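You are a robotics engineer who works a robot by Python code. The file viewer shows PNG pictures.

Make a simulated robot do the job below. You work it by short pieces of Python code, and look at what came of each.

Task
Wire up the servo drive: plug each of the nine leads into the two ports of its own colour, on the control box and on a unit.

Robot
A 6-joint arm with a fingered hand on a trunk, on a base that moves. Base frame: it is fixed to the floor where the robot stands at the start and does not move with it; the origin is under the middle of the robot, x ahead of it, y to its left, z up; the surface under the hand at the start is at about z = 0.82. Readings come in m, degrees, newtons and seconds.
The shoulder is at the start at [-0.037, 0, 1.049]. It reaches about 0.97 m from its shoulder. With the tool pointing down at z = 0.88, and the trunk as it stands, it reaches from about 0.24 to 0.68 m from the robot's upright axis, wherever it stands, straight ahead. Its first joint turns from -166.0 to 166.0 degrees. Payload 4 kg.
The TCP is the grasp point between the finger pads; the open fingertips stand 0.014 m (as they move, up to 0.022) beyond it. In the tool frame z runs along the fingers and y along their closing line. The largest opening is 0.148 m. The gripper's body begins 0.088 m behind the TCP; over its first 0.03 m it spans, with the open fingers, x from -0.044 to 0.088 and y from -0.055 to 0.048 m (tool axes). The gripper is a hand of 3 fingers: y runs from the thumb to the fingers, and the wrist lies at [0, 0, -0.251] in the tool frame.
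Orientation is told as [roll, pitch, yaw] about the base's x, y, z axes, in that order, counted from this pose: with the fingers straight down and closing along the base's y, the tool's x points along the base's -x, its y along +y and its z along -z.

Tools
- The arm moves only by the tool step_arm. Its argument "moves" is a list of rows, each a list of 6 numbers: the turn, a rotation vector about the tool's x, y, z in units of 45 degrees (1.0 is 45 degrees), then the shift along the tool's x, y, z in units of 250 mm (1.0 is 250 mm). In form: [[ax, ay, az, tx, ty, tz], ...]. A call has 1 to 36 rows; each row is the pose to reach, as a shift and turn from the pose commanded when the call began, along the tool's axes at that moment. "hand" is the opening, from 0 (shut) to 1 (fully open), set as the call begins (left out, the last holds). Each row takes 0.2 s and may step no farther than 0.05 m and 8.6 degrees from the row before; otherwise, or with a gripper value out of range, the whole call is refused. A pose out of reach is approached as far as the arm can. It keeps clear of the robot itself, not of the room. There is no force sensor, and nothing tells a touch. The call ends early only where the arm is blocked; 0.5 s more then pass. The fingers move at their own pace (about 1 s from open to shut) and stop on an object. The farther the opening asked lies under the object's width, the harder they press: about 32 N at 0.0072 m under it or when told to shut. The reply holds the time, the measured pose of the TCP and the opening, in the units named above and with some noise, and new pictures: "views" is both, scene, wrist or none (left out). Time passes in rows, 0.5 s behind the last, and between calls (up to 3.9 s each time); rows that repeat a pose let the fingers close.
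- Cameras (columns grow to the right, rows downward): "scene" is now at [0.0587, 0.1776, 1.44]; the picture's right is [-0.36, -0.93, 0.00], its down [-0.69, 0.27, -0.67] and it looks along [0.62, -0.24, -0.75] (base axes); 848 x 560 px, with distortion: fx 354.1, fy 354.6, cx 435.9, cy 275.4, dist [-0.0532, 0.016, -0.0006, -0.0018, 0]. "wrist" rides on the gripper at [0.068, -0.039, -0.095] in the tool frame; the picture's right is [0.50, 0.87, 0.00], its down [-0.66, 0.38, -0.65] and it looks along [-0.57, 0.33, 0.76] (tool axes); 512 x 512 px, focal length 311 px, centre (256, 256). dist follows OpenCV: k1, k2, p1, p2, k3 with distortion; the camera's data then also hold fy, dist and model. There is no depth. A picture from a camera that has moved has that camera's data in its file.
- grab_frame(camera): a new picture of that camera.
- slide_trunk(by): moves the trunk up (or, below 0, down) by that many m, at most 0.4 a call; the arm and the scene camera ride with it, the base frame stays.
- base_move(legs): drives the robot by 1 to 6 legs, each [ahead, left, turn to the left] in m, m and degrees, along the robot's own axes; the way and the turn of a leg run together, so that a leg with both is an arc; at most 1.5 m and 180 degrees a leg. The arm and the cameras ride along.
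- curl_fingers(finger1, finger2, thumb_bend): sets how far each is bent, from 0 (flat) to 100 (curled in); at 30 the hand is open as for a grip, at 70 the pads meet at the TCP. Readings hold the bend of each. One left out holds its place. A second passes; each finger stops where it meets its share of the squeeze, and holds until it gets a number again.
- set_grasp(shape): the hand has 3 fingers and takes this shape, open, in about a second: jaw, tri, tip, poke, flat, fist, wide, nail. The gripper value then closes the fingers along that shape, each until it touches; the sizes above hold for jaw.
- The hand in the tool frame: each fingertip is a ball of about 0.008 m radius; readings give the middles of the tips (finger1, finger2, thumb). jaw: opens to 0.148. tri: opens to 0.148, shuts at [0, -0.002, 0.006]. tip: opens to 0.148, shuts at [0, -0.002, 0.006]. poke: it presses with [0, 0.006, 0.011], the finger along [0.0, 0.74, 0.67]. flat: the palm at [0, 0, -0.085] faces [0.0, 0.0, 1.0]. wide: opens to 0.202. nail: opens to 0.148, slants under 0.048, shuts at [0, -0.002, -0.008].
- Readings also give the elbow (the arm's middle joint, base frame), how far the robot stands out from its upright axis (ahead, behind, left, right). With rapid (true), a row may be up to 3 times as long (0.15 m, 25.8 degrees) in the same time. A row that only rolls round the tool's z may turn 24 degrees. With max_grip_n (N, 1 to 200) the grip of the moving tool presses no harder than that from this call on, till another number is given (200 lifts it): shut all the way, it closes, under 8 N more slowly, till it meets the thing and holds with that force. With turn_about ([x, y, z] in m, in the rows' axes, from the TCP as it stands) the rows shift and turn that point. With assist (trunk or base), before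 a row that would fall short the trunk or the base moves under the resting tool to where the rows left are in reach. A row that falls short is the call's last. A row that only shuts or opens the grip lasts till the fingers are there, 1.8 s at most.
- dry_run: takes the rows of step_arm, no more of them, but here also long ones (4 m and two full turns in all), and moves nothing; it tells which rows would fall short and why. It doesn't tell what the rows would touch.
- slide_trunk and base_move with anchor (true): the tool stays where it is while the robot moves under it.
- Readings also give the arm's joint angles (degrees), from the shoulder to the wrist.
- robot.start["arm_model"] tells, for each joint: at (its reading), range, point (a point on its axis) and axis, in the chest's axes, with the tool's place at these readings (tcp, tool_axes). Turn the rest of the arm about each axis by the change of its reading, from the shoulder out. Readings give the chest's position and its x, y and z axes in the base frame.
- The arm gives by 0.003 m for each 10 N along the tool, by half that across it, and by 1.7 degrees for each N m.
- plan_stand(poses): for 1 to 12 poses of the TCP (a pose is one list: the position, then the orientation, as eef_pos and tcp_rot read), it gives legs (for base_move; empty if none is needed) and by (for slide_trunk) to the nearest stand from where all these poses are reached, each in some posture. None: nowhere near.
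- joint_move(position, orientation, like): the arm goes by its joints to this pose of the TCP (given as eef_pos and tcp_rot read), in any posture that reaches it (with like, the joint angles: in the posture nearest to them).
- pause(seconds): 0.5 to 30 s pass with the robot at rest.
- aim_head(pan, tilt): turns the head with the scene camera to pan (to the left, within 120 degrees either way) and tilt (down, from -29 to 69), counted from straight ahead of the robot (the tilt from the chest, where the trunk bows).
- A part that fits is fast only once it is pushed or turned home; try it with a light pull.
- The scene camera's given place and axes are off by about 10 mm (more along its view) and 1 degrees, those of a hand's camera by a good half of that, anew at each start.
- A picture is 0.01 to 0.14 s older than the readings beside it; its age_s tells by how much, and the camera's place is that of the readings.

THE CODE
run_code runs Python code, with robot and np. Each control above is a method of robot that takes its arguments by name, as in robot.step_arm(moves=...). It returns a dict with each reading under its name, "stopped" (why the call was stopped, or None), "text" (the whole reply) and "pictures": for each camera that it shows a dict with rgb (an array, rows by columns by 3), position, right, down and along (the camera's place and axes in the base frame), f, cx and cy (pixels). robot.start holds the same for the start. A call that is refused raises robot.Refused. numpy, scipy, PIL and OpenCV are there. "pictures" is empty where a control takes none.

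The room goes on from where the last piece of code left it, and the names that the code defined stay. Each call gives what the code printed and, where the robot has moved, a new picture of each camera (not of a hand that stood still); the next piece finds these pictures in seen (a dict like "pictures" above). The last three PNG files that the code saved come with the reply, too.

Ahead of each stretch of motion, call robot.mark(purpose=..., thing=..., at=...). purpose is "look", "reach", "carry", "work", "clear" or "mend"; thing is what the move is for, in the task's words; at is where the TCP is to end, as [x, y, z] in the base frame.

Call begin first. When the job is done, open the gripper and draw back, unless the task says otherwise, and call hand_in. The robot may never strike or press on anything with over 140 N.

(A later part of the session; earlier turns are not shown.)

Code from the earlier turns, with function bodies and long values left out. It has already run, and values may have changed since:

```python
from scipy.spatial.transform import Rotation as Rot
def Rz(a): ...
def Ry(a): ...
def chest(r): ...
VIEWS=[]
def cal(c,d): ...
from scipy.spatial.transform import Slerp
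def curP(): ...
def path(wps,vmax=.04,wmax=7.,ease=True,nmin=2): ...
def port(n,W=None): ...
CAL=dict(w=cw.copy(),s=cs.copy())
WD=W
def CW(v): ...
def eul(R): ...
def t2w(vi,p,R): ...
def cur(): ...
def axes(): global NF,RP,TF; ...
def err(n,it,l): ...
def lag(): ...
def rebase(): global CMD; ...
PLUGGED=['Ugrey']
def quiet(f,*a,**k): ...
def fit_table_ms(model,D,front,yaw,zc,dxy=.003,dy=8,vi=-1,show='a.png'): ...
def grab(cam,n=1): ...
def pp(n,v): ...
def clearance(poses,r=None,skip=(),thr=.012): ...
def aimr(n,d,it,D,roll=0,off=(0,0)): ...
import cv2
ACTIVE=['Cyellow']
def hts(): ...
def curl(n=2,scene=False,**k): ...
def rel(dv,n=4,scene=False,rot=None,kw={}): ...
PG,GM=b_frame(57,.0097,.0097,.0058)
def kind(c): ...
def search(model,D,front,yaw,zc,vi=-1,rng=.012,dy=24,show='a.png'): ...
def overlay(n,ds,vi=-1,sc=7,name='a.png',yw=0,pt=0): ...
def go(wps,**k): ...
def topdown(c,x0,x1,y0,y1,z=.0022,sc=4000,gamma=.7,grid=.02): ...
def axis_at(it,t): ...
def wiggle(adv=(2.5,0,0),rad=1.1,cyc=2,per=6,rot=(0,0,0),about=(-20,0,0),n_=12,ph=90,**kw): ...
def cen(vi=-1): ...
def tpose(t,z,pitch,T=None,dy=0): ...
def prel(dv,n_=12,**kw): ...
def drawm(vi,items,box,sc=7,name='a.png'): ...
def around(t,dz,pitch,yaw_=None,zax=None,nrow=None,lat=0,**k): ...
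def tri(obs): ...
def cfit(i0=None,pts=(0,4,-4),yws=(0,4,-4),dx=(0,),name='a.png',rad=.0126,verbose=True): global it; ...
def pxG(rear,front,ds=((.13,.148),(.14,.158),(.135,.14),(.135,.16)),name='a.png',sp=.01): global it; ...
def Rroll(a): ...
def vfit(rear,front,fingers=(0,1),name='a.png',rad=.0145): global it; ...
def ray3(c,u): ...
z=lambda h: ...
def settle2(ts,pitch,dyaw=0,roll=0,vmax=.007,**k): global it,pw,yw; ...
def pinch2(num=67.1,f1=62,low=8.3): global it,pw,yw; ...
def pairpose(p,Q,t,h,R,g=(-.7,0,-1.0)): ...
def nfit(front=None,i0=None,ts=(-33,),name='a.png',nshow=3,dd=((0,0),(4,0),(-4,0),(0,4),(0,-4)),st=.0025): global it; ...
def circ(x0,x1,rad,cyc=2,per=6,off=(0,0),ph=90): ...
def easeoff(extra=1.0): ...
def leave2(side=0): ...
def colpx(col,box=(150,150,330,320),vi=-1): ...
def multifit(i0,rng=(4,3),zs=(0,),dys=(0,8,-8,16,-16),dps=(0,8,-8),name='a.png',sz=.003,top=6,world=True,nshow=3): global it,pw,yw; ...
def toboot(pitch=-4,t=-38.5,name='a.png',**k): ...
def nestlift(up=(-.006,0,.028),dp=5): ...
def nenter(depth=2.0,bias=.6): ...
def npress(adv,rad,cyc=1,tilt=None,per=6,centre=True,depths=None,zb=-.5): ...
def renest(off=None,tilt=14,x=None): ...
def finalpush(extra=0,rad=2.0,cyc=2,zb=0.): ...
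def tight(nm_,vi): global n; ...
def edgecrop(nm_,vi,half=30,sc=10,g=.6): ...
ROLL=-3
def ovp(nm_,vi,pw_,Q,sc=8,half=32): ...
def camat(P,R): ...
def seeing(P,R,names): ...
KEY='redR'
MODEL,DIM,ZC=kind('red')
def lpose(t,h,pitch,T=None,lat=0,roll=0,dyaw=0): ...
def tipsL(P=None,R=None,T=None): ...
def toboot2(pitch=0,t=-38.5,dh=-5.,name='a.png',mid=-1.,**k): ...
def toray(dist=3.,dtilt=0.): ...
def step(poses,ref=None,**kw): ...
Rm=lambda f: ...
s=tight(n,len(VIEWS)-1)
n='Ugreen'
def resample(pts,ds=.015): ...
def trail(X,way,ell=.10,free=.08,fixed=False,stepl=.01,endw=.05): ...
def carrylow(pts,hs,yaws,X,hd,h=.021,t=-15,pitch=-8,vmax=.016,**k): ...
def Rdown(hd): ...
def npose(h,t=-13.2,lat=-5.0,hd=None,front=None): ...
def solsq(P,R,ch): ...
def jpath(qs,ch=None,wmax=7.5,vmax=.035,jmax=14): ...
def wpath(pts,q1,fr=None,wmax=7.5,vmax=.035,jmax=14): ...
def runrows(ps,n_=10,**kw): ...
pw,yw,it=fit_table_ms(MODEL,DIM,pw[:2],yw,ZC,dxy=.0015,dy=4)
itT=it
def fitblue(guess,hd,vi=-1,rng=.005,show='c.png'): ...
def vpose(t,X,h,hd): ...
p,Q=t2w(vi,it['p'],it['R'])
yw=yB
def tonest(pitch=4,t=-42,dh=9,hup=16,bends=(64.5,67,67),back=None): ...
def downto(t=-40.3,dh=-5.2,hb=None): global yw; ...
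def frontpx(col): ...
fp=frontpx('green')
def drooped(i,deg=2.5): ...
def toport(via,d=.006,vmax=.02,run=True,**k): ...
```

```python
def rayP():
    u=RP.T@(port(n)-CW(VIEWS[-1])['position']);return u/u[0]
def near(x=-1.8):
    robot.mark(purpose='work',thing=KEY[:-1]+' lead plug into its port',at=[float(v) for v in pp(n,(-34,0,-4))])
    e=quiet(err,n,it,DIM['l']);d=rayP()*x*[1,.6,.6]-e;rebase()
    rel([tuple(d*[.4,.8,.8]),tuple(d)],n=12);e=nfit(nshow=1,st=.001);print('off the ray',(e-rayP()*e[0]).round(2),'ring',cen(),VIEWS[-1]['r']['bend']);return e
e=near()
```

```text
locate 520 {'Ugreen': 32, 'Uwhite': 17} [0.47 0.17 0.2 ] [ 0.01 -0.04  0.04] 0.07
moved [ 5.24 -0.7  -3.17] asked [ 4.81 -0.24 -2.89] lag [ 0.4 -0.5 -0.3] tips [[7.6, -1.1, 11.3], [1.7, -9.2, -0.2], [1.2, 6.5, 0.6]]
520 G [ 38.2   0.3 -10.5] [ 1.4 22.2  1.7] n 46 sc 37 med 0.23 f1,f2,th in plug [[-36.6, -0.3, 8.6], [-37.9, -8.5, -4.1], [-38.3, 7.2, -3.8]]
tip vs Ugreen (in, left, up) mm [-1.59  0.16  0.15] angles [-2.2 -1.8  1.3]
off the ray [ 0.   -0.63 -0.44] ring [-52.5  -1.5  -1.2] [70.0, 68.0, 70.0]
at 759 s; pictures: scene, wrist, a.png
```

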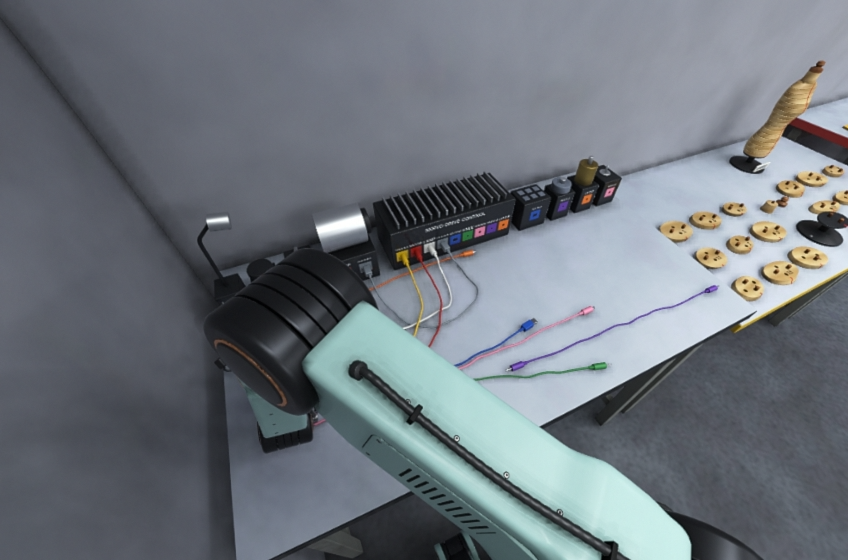

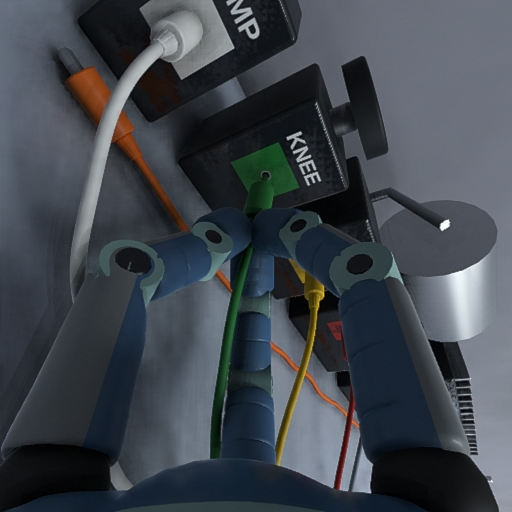

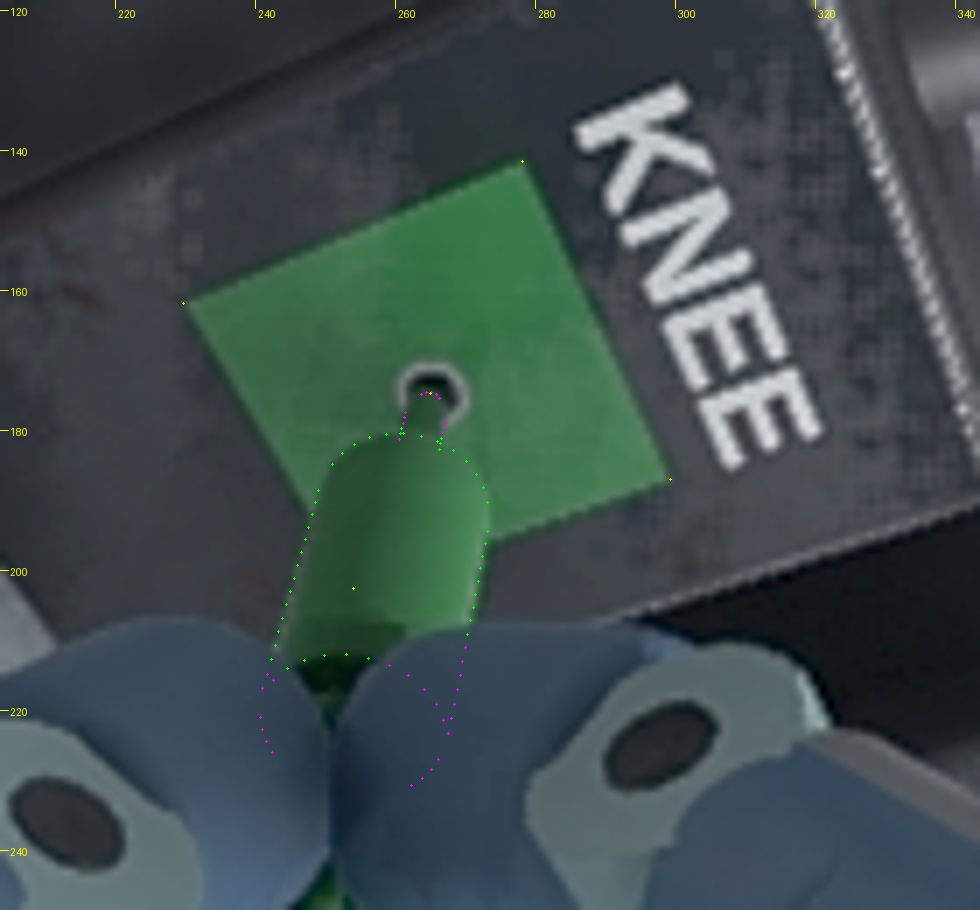

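```python
def inb(depth=4.):
    e=quiet(err,n,it,DIM['l']);c=cen();rebase();d=np.array([depth,0,0])-e;k=-np.array([0,c[1]+d[1],c[2]+d[2]-.3])*.4
    rel([(max(.3,-e[0]*.5),d[1],d[2]),(-e[0]+1.2,d[1],d[2]),tuple(d+k)],n=12);e=nfit(nshow=1,st=.002);print('ring',cen(),VIEWS[-1]['r']['bend']);return e
e=inb(4.)
```

```text
locate 521 {'Ugreen': 32, 'Uwhite': 17, 'Uyellow': 3} [-0.15  0.41  1.24] [0.02 0.02 0.  ] 0.04
moved [ 5.53 -0.05 -0.07] asked [5.59 0.51 0.51] lag [-0.1 -0.6 -0.6] tips [[7.6, -1.1, 11.3], [1.7, -9.2, -0.2], [1.2, 6.5, 0.6]]
521 G [ 37.9   0.  -10.4] [ 1.2 21.9  1.2] n 39 sc 32 med 0.23 f1,f2,th in plug [[-36.2, -0.3, 8.8], [-37.5, -8.5, -4.0], [-38.0, 7.2, -3.6]]
tip vs Ugreen (in, left, up) mm [ 3.58 -0.4   0.19] angles [-2.2 -2.1  0.8]
ring [-47.   -1.6  -1.3] [70.0, 68.0, 70.0]
at 760 s; pictures: scene, wrist, a.png
```

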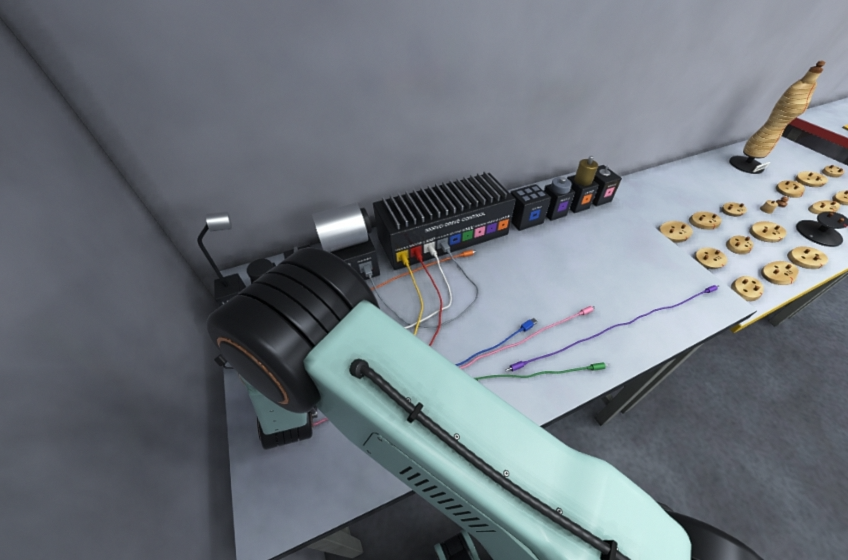

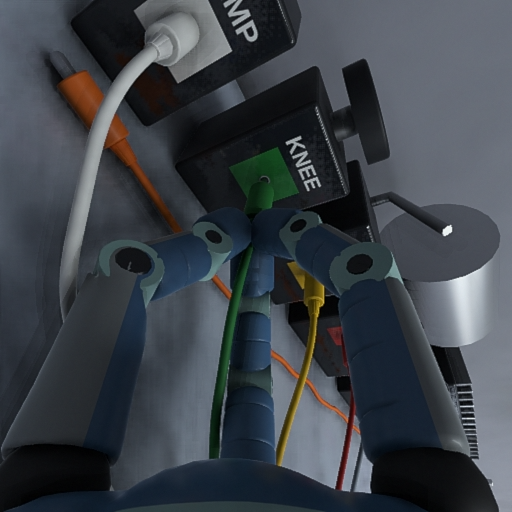

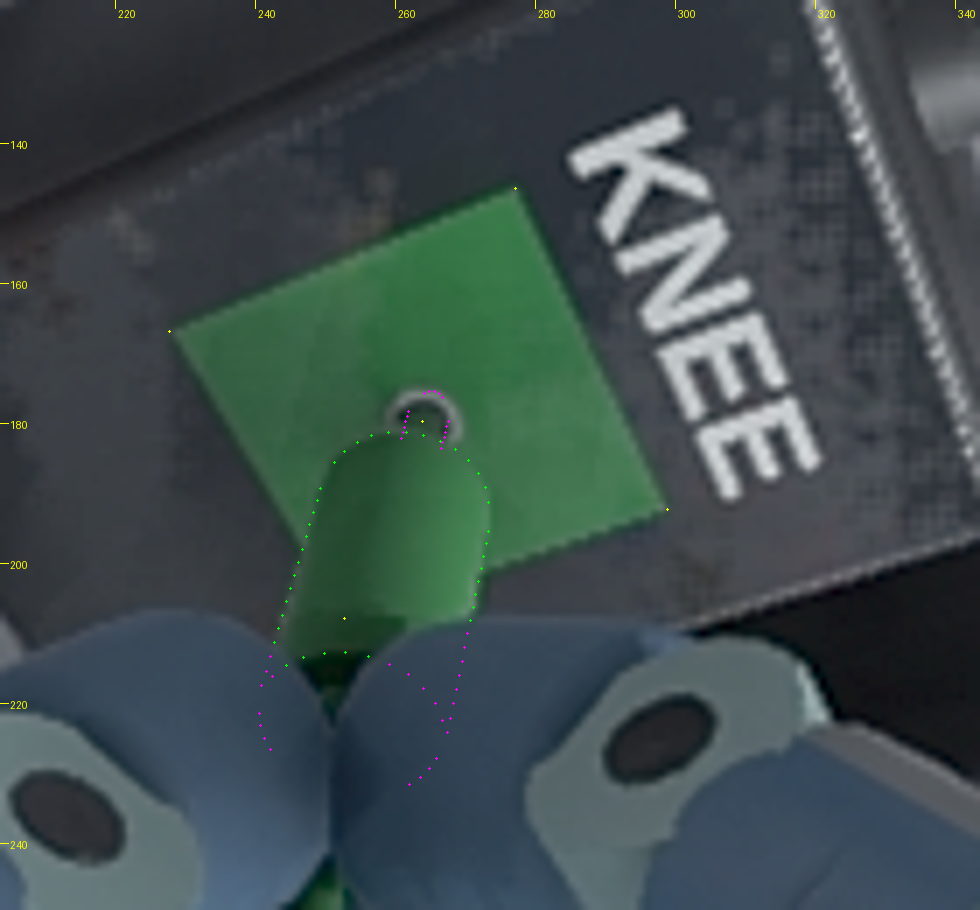

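```python
def drive(to=-29.,rad=.9,zb=.7,depths=None):
    c=cen();rebase();o=np.array([-c[1]+.2,-c[2]+zb]);x1=to-c[0];L=DIM['l']*1000
    pre=[(min(2,x1*.2),*(o*.6)),(min(4.5,x1*.35),*o)];x0=pre[-1][0]+1.5
    rel(pre+circ(x0,x1,rad,cyc=2 if x1-x0>7 else 1,off=o),n=12);print('ring',cen(),VIEWS[-1]['r']['bend']);overlay(n,depths or [L-3,L-1.5,L],sc=7)
drive()
```

```text
locate 522 {'Ugreen': 24, 'Uwhite': 26, 'Uyellow': 14} [-0.59 -1.08  0.34] [ 0.02 -0.02  0.01] 0.08
moved [16.84  2.92  1.82] asked [18.   1.8  2. ] lag [-1.2  1.1 -0.2] tips [[6.5, -1.3, 13.3], [0.5, -10.1, -0.3], [-1.1, 7.3, 0.4]]
ring [-31.7   1.2   0.5] [70.0, 69.0, 69.0]
at 763 s; pictures: scene, wrist, a.png
```

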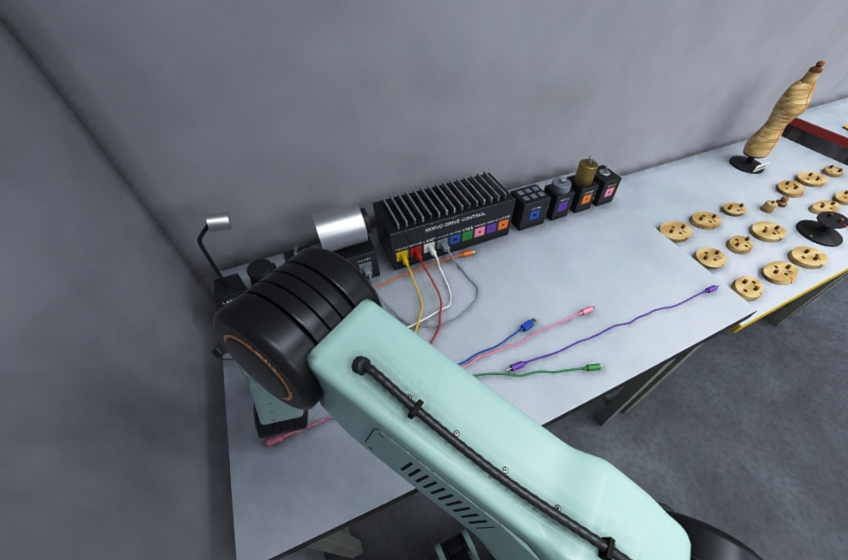

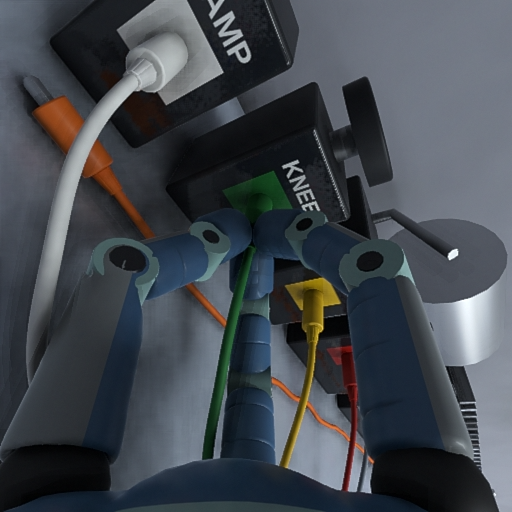

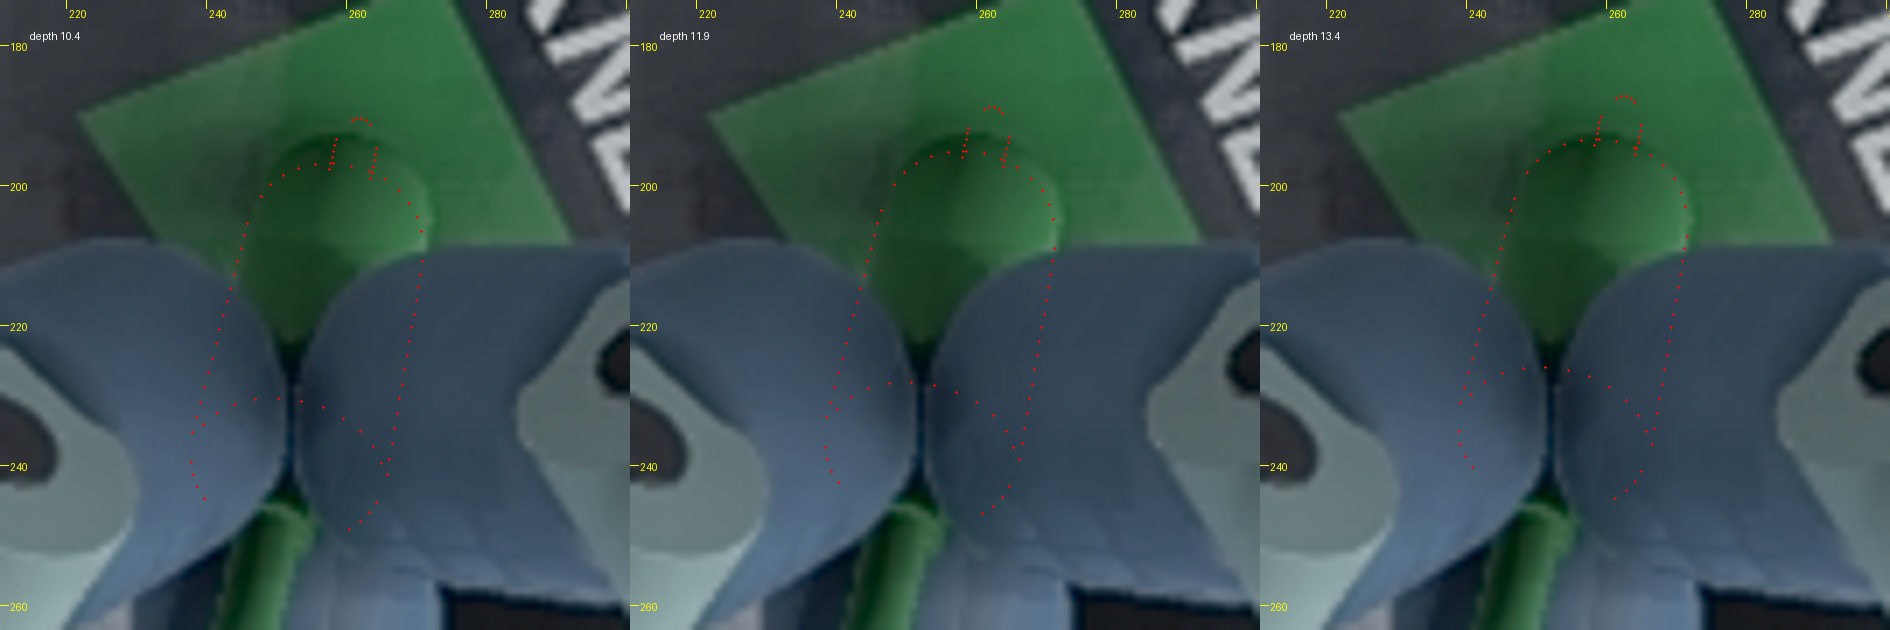

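```python
def finish(press=4.,pull=3.,open_=(62,64.7,64.7)):
    global s
    c=cen();wiggle(adv=(press,-c[1]*.6,(.7-c[2])*.6),rad=1.0,cyc=1,about=tuple(c));print('ring',cen())
    l=lag();rel([(l[0]*.5,0,0),(l[0]-pull*.45,0,0),(l[0]-pull,0,0)],n=2);print('ring',cen())
    curl(finger1=open_[0],finger2=open_[1],thumb_bend=open_[2],n=14);L=DIM['l']*1000
    s=tight(n,len(VIEWS)-1);overlay(n,[L-1,L],sc=7)
finish()
```

```text
clearance mm: {}
locate 523 {'Ugreen': 24, 'Uwhite': 26, 'Uyellow': 13} [0.46 1.14 0.62] [ 0.1   0.02 -0.06] 0.09
bend [70.0, 68.0, 70.0] lag [-5.5  1.8  0.6] tips [[-30.1, 2.4, 10.1], [-31.3, -7.5, -3.1], [-32.1, 9.7, -3.0]] hand [ -3.2 -24.2   0.9]
ring [-31.2   1.5   1.3]
locate 524 {'Ugreen': 26, 'Uwhite': 24, 'Uyellow': 14} [1.27 0.7  0.16] [ 0.07 -0.02 -0.01] 0.09
moved [-1.43 -1.4  -0.63] asked [-8.5  0.   0. ] lag [ 1.6  0.4 -0. ] tips [[8.8, 0.5, 12.6], [0.9, -9.4, 1.2], [0.3, 7.3, 0.8]]
ring [-32.5   0.7   1.6]
locate 525 {'Ugreen': 24, 'Uwhite': 24, 'Uyellow': 29} [0.8  0.53 0.71] [ 0.07 -0.03  0.01] 0.06
bend [62.0, 64.0, 64.0] tips [[15.4, 0.2, 22.8], [-3.0, -17.7, -5.2], [-2.9, 18.1, -4.5]] lag [0.1 0.9 0.2]
Ugreen 525 depth 13.76 [-0.   0.7  0.1] rear [-25.8  -0.1   0.4] sc 47 0.25
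at 767 s; pictures: scene, wrist, a.png
```

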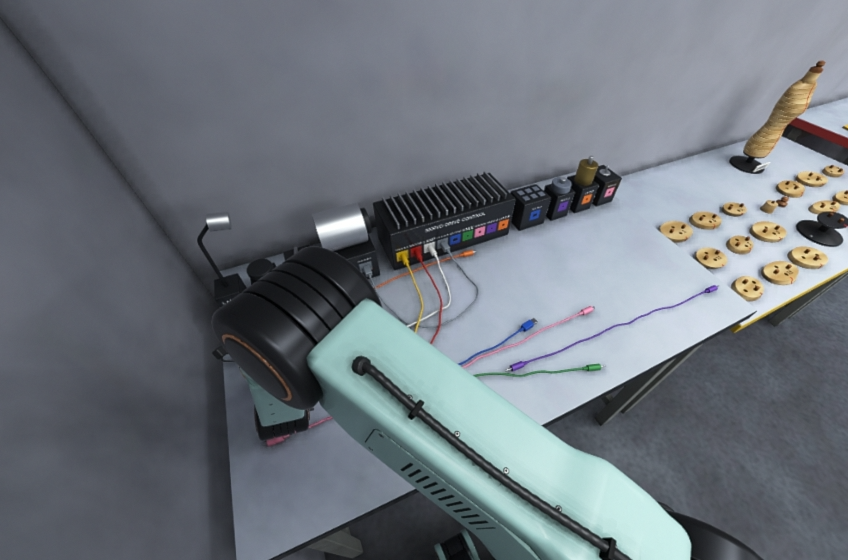

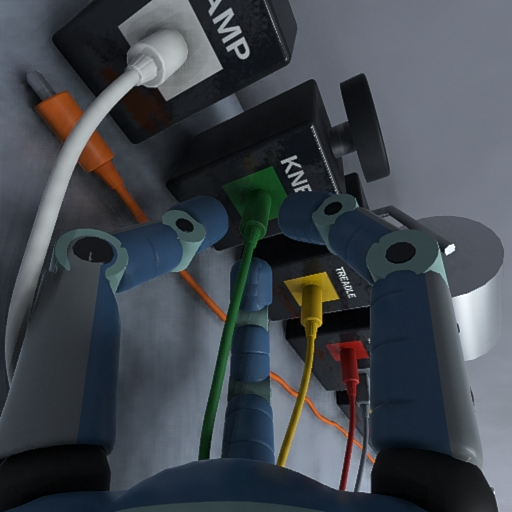

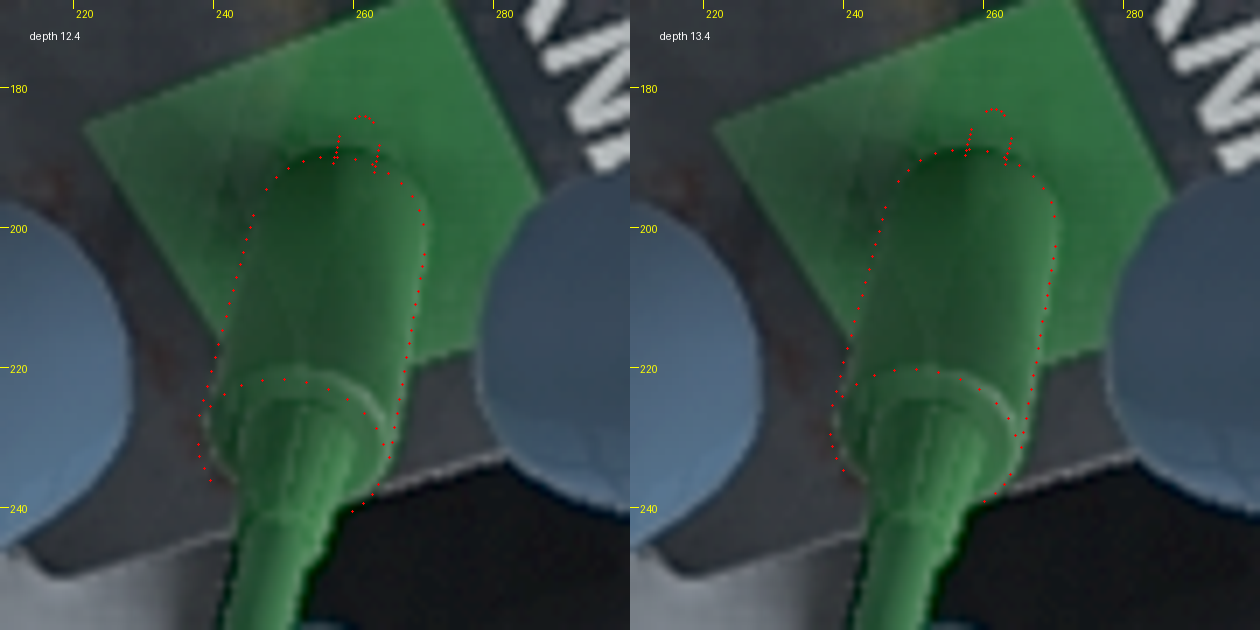

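```python
PLUGGED.append('Ugreen')
cs=cal(grab('scene',12),CAL['s']);topdown(cs,.36,.72,-.32,.12,z=.005,sc=2600).save('a.png')
```

```text
at 767 s; pictures: a.png
```

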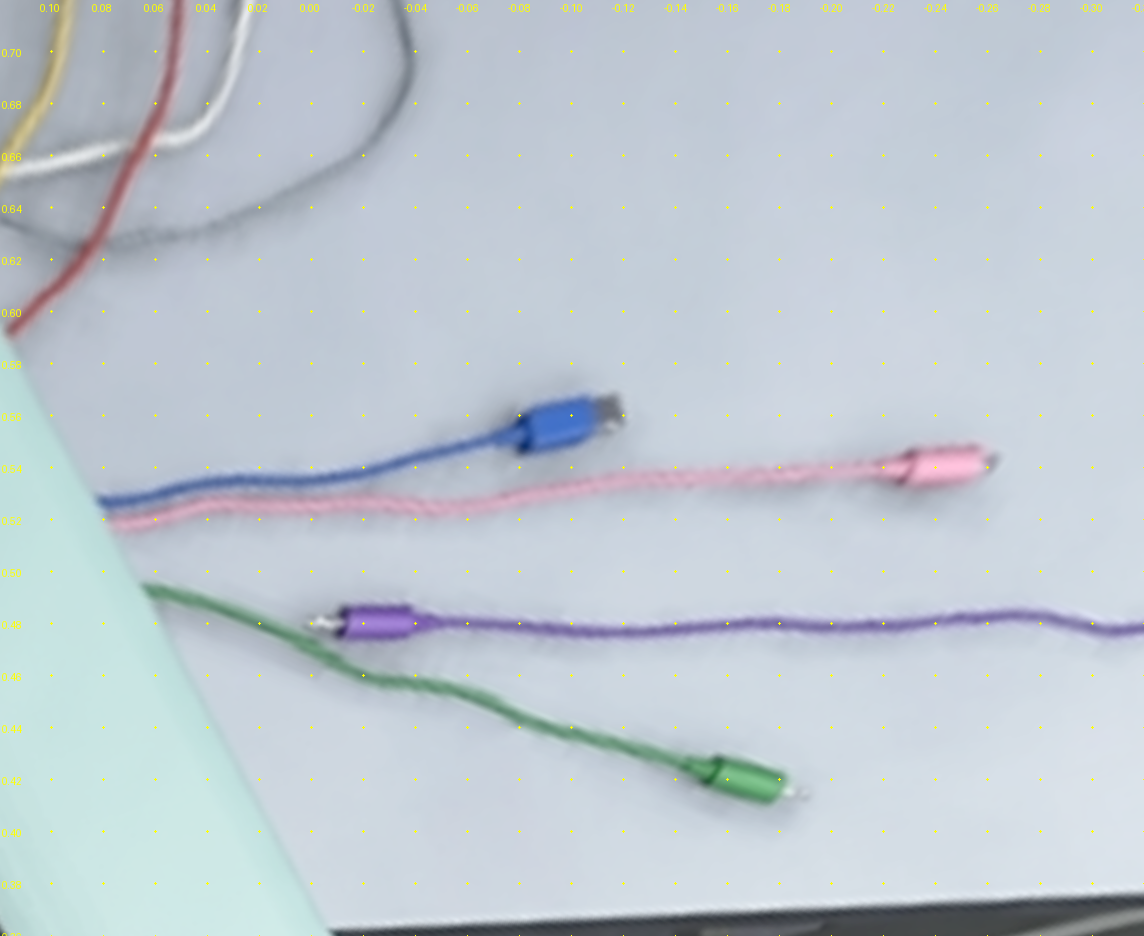

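```python
def vhover(key,front,hd,pre,via,fr,h=30,flip=False,run=True,vmax=.04):
    """pre: poses before the wrist's turn (same posture); via: points on the way"""
    global KEY,MODEL,DIM,ZC,pw,yw,it,FLIP
    KEY=key;MODEL,DIM,ZC=kind(key[:-1]);pw=np.r_[front,WD['zt']+ZC];yw=hd;FLIP=flip
    P1,R1=vposeT(h);S=[q for q in solsq(P1,R1,chest(VIEWS[-1]['r'])) if q[4]>0];assert S,'no posture'
    ps,Q=wpath(list(pre)+list(via)+[P1+[0,0,.02],P1],S[0],fr=fr+[.98,1],vmax=vmax);o=clearance(ps)
    if not run: return Q
    assert all(v[0]>-.002 for v in o.values())
    robot.mark(purpose='reach',thing=key[:-1]+' lead plug',at=[float(x) for x in vposeT(14.6)[0]])
    runrows(ps,n_=1,max_grip_n=5);curl(finger1=68.3,finger2=68.3,thumb_bend=60.3,n=10)
    pw,yw,it=search(MODEL,DIM,pw[:2],yw,ZC,rng=.010,dy=12);print(tipsL())
def vposeT(h,t=-13.2,lat=-10.):
    R=Rdown(yw+180*FLIP);tcp=np.r_[pw[:2],WD['zt']]+Rz(yw)[:,0]*t/1000-R[:,1]*lat/1000+[0,0,h/1000];return tcp+R@PG,R
FLIP=False;L2=[p for p,_ in leave2(0)]
via=[np.array([.68,.30,.97]),np.array([.56,.06,.97])]
Q=vhover('greenR',(.4165,-.181),-104,L2,via,[0,0,.02,.22,.62],run=False);print(Q[::3].round(0))
```

```text
26 rows; q min [-40.  -5.  99.  16. -71.  42.] max [ 42.  56. 148.  39.  22. 136.]
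Traceback (most recent call last):
  File "code623", line 16, in <module>
    Q=vhover('greenR',(.4165,-.181),-104,L2,via,[0,0,.02,.22,.62],run=False);print(Q[::3].round(0))
  File "code623", line 6, in vhover
    ps,Q=wpath(list(pre)+list(via)+[P1+[0,0,.02],P1],S[0],fr=fr+[.98,1],vmax=vmax);o=clearance(ps)
         ~~~~~^^^^^^^^^^^^^^^^^^^^^^^^^^^^^^^^^^^^^^^^^^^^^^^^^^^^^^^^^^^^^^^^^^^^
  File "code603", line 18, in wpath
    Q=np.array(Q);print(N,'rows; q min',Q.min(0).round(0),'max',Q.max(0).round(0));assert np.all(Q>=JR[:,0]-.5) and np.all(Q<=JR[:,1]+.5),'joint limit'
                                                                                          ^^^^^^^^^^^^^^^^^^^^^^^^^^^^^^^^^^^^^^^^^^^^^^^
AssertionError: joint limit
at 767 s; pictures: none, as the robot has not moved
```

```python
fr=[0,0,.04,.42,.8];via=[np.array([.69,.29,.97]),np.array([.58,.05,.96])]
Q=vhover('greenR',(.4165,-.181),-104,L2,via,fr,run=False);print(Q[::3].round(0))
robot.mark(purpose='clear',thing='green lead plug',at=[float(x) for x in L2[-1]])
vhover('greenR',(.4165,-.181),-104,L2,via,fr);n='Cgreen';ACTIVE[:]=[n]
```

```text
26 rows; q min [-39.   0.  99.  16. -71.  42.] max [ 42.  56. 141.  39.  22. 136.]
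clearance mm: {'Ugreen': (6.3, 'f2tip', 0)}
[[-39.  56.  99.  39. -71.  42.]
 [-38.  39. 115.  36. -59.  53.]
 [-32.  25. 124.  32. -42.  71.]
 [-22.  15. 130.  28. -25.  89.]
 [-11.   7. 134.  24. -10. 104.]
 [  3.   2. 137.  21.   2. 116.]
 [ 19.   0. 140.  19.   9. 124.]
 [ 35.   6. 140.  18.  14. 129.]
 [ 42.  20. 132.  16.  21. 136.]]
26 rows; q min [-39.   0.  99.  16. -71.  42.] max [ 42.  56. 141.  39.  22. 136.]
clearance mm: {'Ugreen': (6.3, 'f2tip', 0)}
miss [-4.   0.5 -0. ] [-0.4  0.   0.2] [42.6, 21.1, 0.0, 131.9, 16.2, 21.0, 136.2] fingers [62.0, 64.0, 64.0] 0.0212 [[19.7, 11.2, 6.3], [-16.6, 10.3, 5.8999999999999995], [0.0, -19.900000000000002, 6.2]]
locate 527 {} [0. 0. 0.] [0. 0. 0.] None
bend [65.0, 67.0, 59.0] tips [[11.4, 0.4, 17.8], [-0.9, -10.7, -0.5], [-5.6, 23.2, -6.6]] lag [-4.1  0.8  0.3]
found [ 0.4161 -0.1766  0.8275] -105.0 off guess [-0.4  4.4] -1.0 scores [46, 37, 46, 46, 43] med 0.29
[[  6.1 -20.3  24.7]
 [-18.6 -19.4  24.9]
 [ -8.9  14.   25.7]]
at 774 s; pictures: scene, wrist, a.png
```

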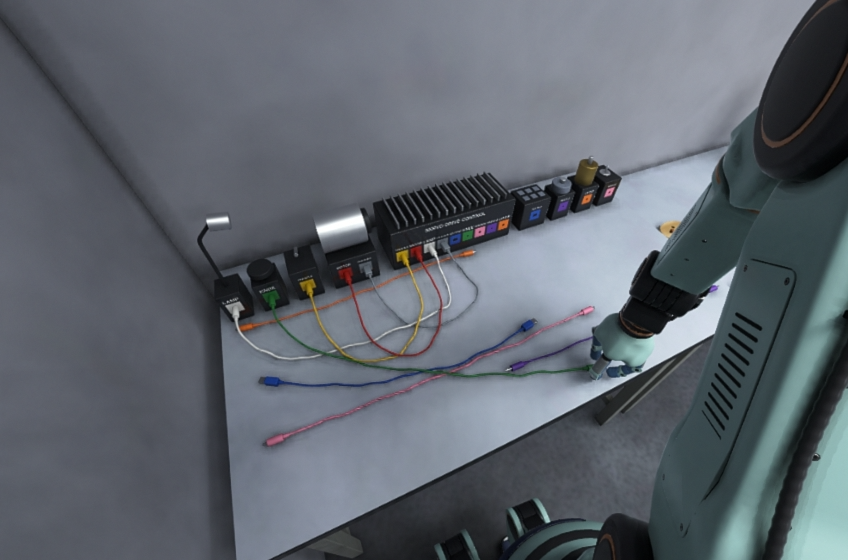

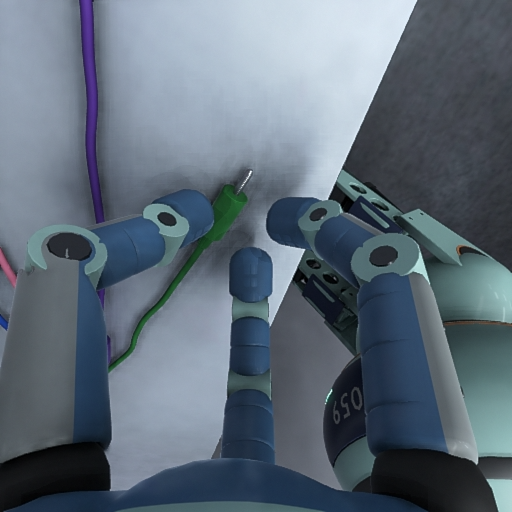

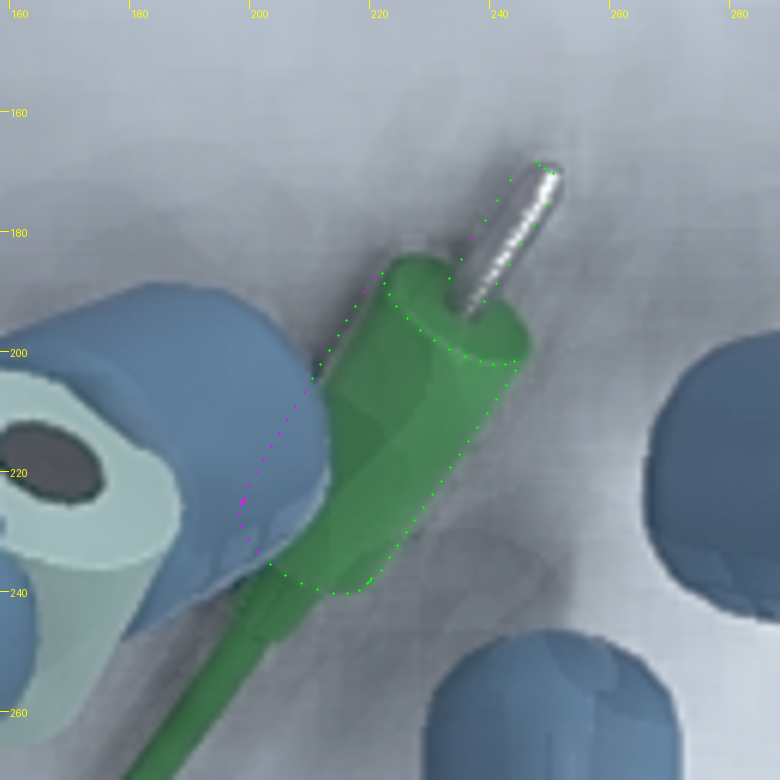

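```python
def vdown(h=15.,lat=-10.):
    global pw,yw,it
    rebase();runrows(path([vposeT(h+7,lat=lat),vposeT(h,lat=lat)],vmax=.005))
    pw,yw,it=fit_table_ms(MODEL,DIM,pw[:2],yw,ZC,dxy=.0015,dy=4);print(tipsL())
vdown()
```

```text
miss [ 2.2  1.4 -0.4] [ 0.  -0.2 -0.6] [41.6, 23.3, 0.0, 131.7, 18.7, 19.2, 136.2] fingers [68.0, 68.0, 61.0] 0.019 [[10.0, 6.1000000000000005, 5.7], [-9.799999999999999, 6.4, 5.3], [0.2, -25.4, 6.5]]
on table [ 0.4168 -0.1775  0.8276] -105.8 scores [66, 66, 43, 64, 66, 64, 66] sd [0.11 0.06] 0.2
[[ -5.7 -15.5   8.8]
 [-25.5 -15.9   9.2]
 [-15.6  16.    8.1]]
at 776 s; pictures: scene, wrist, a.png
```

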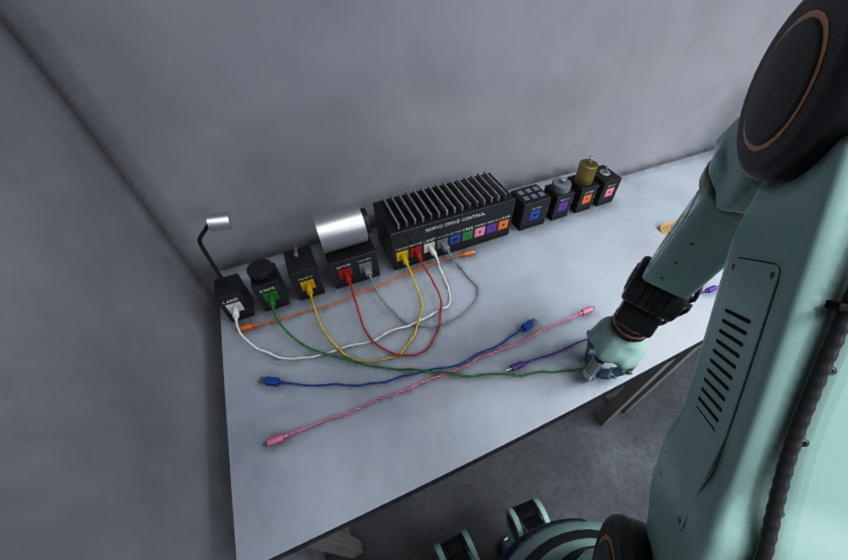

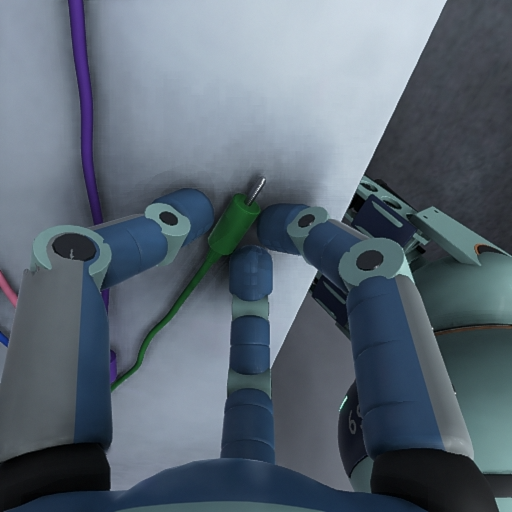

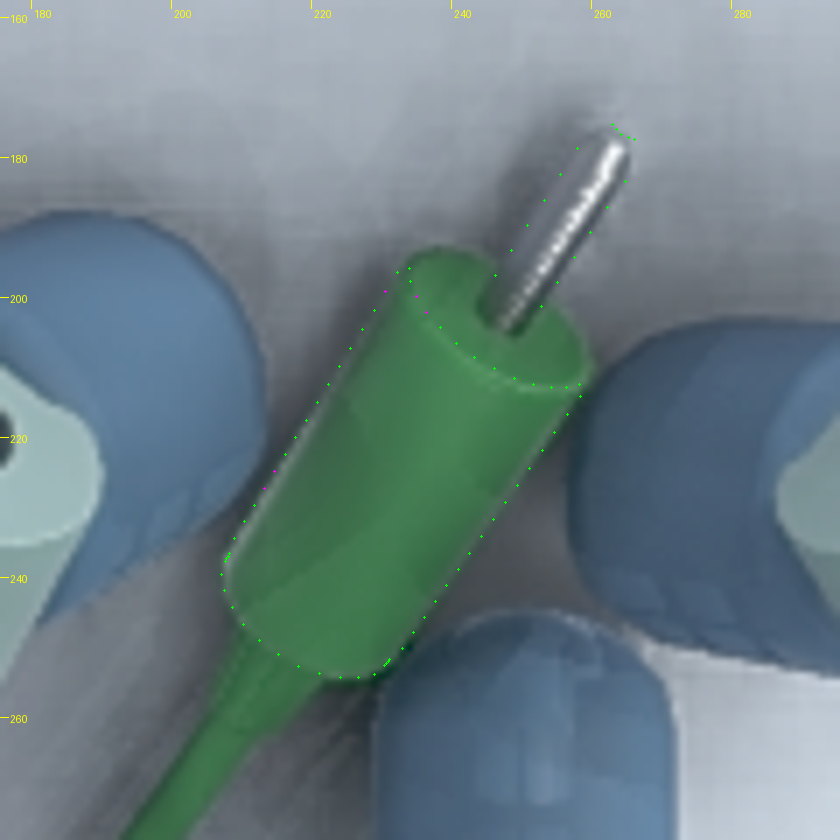

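```python
def vclose(num=66.5,lift=14):
    global pw,yw,it,itT
    T=tipsL();sg=np.sign(T[2,1]);d=np.array([-13.2-T[:,0].mean(),-sg*14.-T[:2,1].mean(),8.9-T[:,2].mean()]);rebase()
    if np.abs(d).max()>1.: prel([tuple(d*.5),tuple(d)],n_=1)
    curl(thumb_bend=num,n=8);pw,yw,it=fit_table_ms(MODEL,DIM,pw[:2],yw,ZC,dxy=.0015,dy=4,show='b.png');print(tipsL(),VIEWS[-1]['r']['fingertips']);itT=it
    T=tipsL();gap=abs(T[2,1]-T[:2,1].mean());print('gap',gap.round(1))
    if gap>27.6: print('NOT GRIPPED');return
    rebase();robot.mark(purpose='carry',thing=KEY[:-1]+' lead plug',at=[float(x) for x in curP()[0]+[0,0,lift/1000]])
    prel([(0,0,lift*.2),(0,0,lift*.6),(0,0,lift)],n_=10);vcheck();itT=it
def vcheck(name='a.png'):
    multifit(dict(itT,vi=len(VIEWS)-1),rng=(2,2),zs=(0,),world=False,dys=(0,4,-4),dps=(0,5,-5),sz=.0008,nshow=2,name=name);print(VIEWS[-1]['r']['bend'],VIEWS[-1]['r']['fingertips'])
vclose()
```

```text
moved [3.  0.7 1.3] asked [2.4 1.7 0.2] h [10.1 10.6  9.4]
locate 530 {} [0. 0. 0.] [0. 0. 0.] None
bend [68.0, 67.0, 66.0] tips [[9.7, -1.0, 14.6], [0.1, -11.1, -0.4], [-1.2, 15.1, -3.5]] lag [-1.  -0.2  1.2]
on table [ 0.4149 -0.177   0.8275] -102.3 scores [27, 14, 27, 27, 22, 27, 23] sd [0.13 0.09] 0.3
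[[ -3.2 -13.6   9.9]
 [-23.6 -12.3   9.8]
 [-12.   11.4   9.3]] [[0.0105, 0.0072, 0.006], [-0.01, 0.007, 0.0061], [0.0003, -0.0173, 0.0067]]
gap 24.4
moved [ 1.6  1.  15.1] asked [ 0  0 14] h [25.  24.9 25.3]
35 0.19 axis [[413.9, -178.5, 22.0], [418.9, -161.2, 21.6], [423.6, -144.8, 21.2]] [   0.1   -1.3 -106.1] tips h [25.  24.9 25.3]
34 0.19 axis [[413.9, -178.4, 21.9], [418.9, -161.1, 21.5], [423.6, -144.8, 21.2]] [   0.3   -1.2 -106.1] tips h [25.  24.9 25.3]
531 G [10.2 10.8  9.7] [-38.1 -48.   47.1] n 44 sc 35 med 0.19 f1,f2,th in plug [[-2.4, -12.2, 3.1], [-22.9, -12.3, 3.5], [-12.9, 10.8, 3.6]]
[68.0, 68.0, 66.0] [[0.0105, 0.0072, 0.006], [-0.01, 0.007, 0.0061], [0.0002, -0.0159, 0.0058]]
at 778 s; pictures: scene, wrist, b.png, a.png
```

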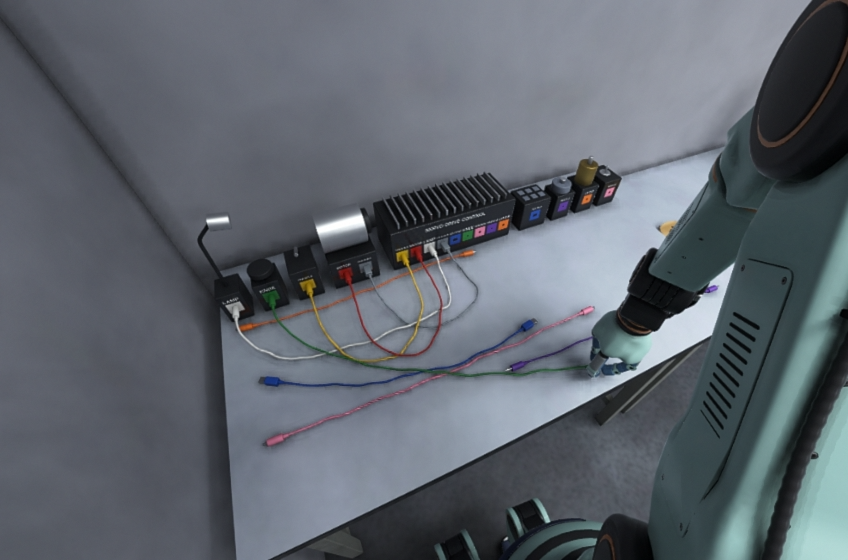

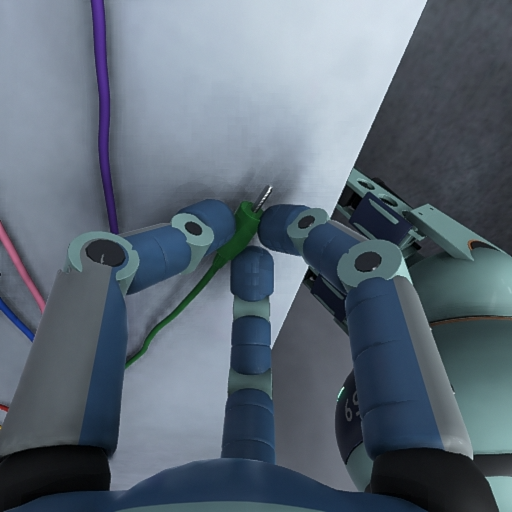

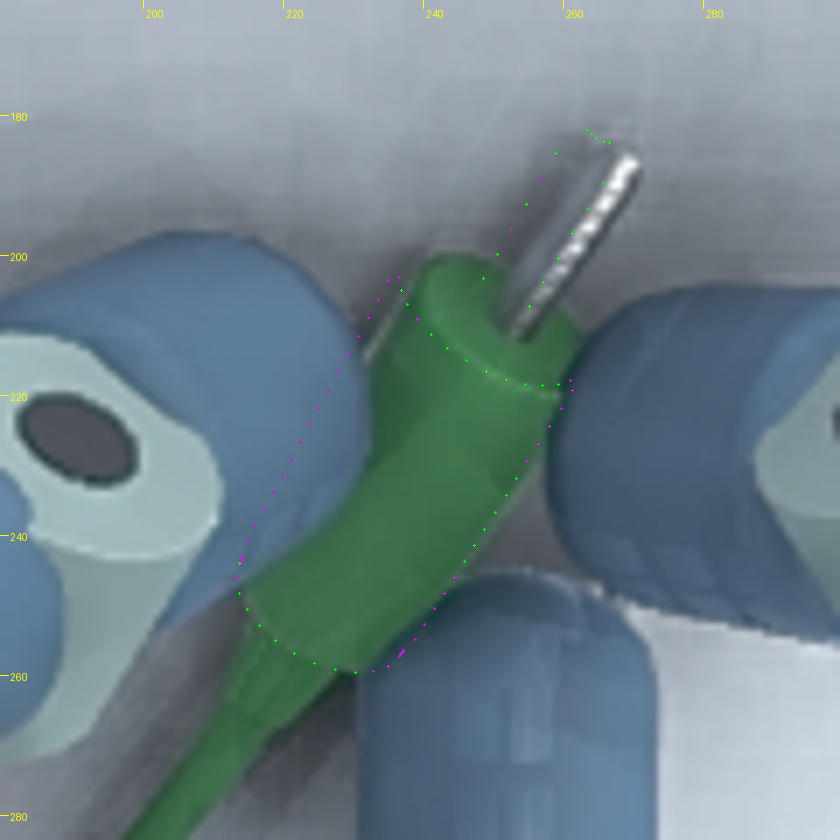

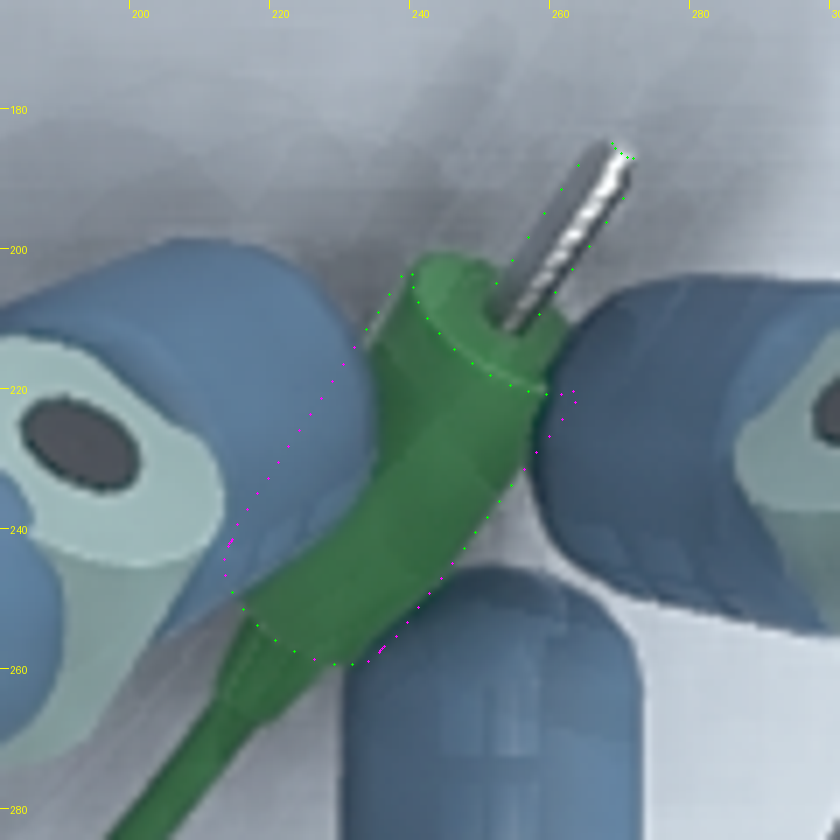

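```python
rebase();h=hts().mean();dz=7.3-h
prel([(0,0,dz*.45),(0,0,dz*.8),(0,0,dz),(0,0,dz),(0,0,dz+3),(0,0,dz+10),(0,0,dz+17)],n_=10);vcheck()
```

```text
moved [ 1.  -0.5 -0.7] asked [ 0.   0.  -0.8] h [24.3 24.3 24.6]
34 0.15 axis [[413.1, -179.5, 21.7], [418.1, -162.2, 21.2], [422.8, -145.9, 20.8]] [   0.    -1.4 -106. ] tips h [24.3 24.3 24.6]
34 0.18 axis [[413.2, -179.8, 22.0], [418.1, -162.5, 21.5], [422.7, -146.1, 21.0]] [   0.2   -1.7 -105.8] tips h [24.3 24.3 24.6]
532 G [ 9.9 11.1 10. ] [-38.4 -48.   47.5] n 43 sc 34 med 0.15 f1,f2,th in plug [[-2.6, -12.3, 2.7], [-23.1, -12.3, 3.1], [-13.1, 10.7, 3.2]]
[68.0, 68.0, 66.0] [[0.0105, 0.0072, 0.006], [-0.01, 0.007, 0.0061], [0.0002, -0.0159, 0.0058]]
at 780 s; pictures: scene, wrist, a.png
```

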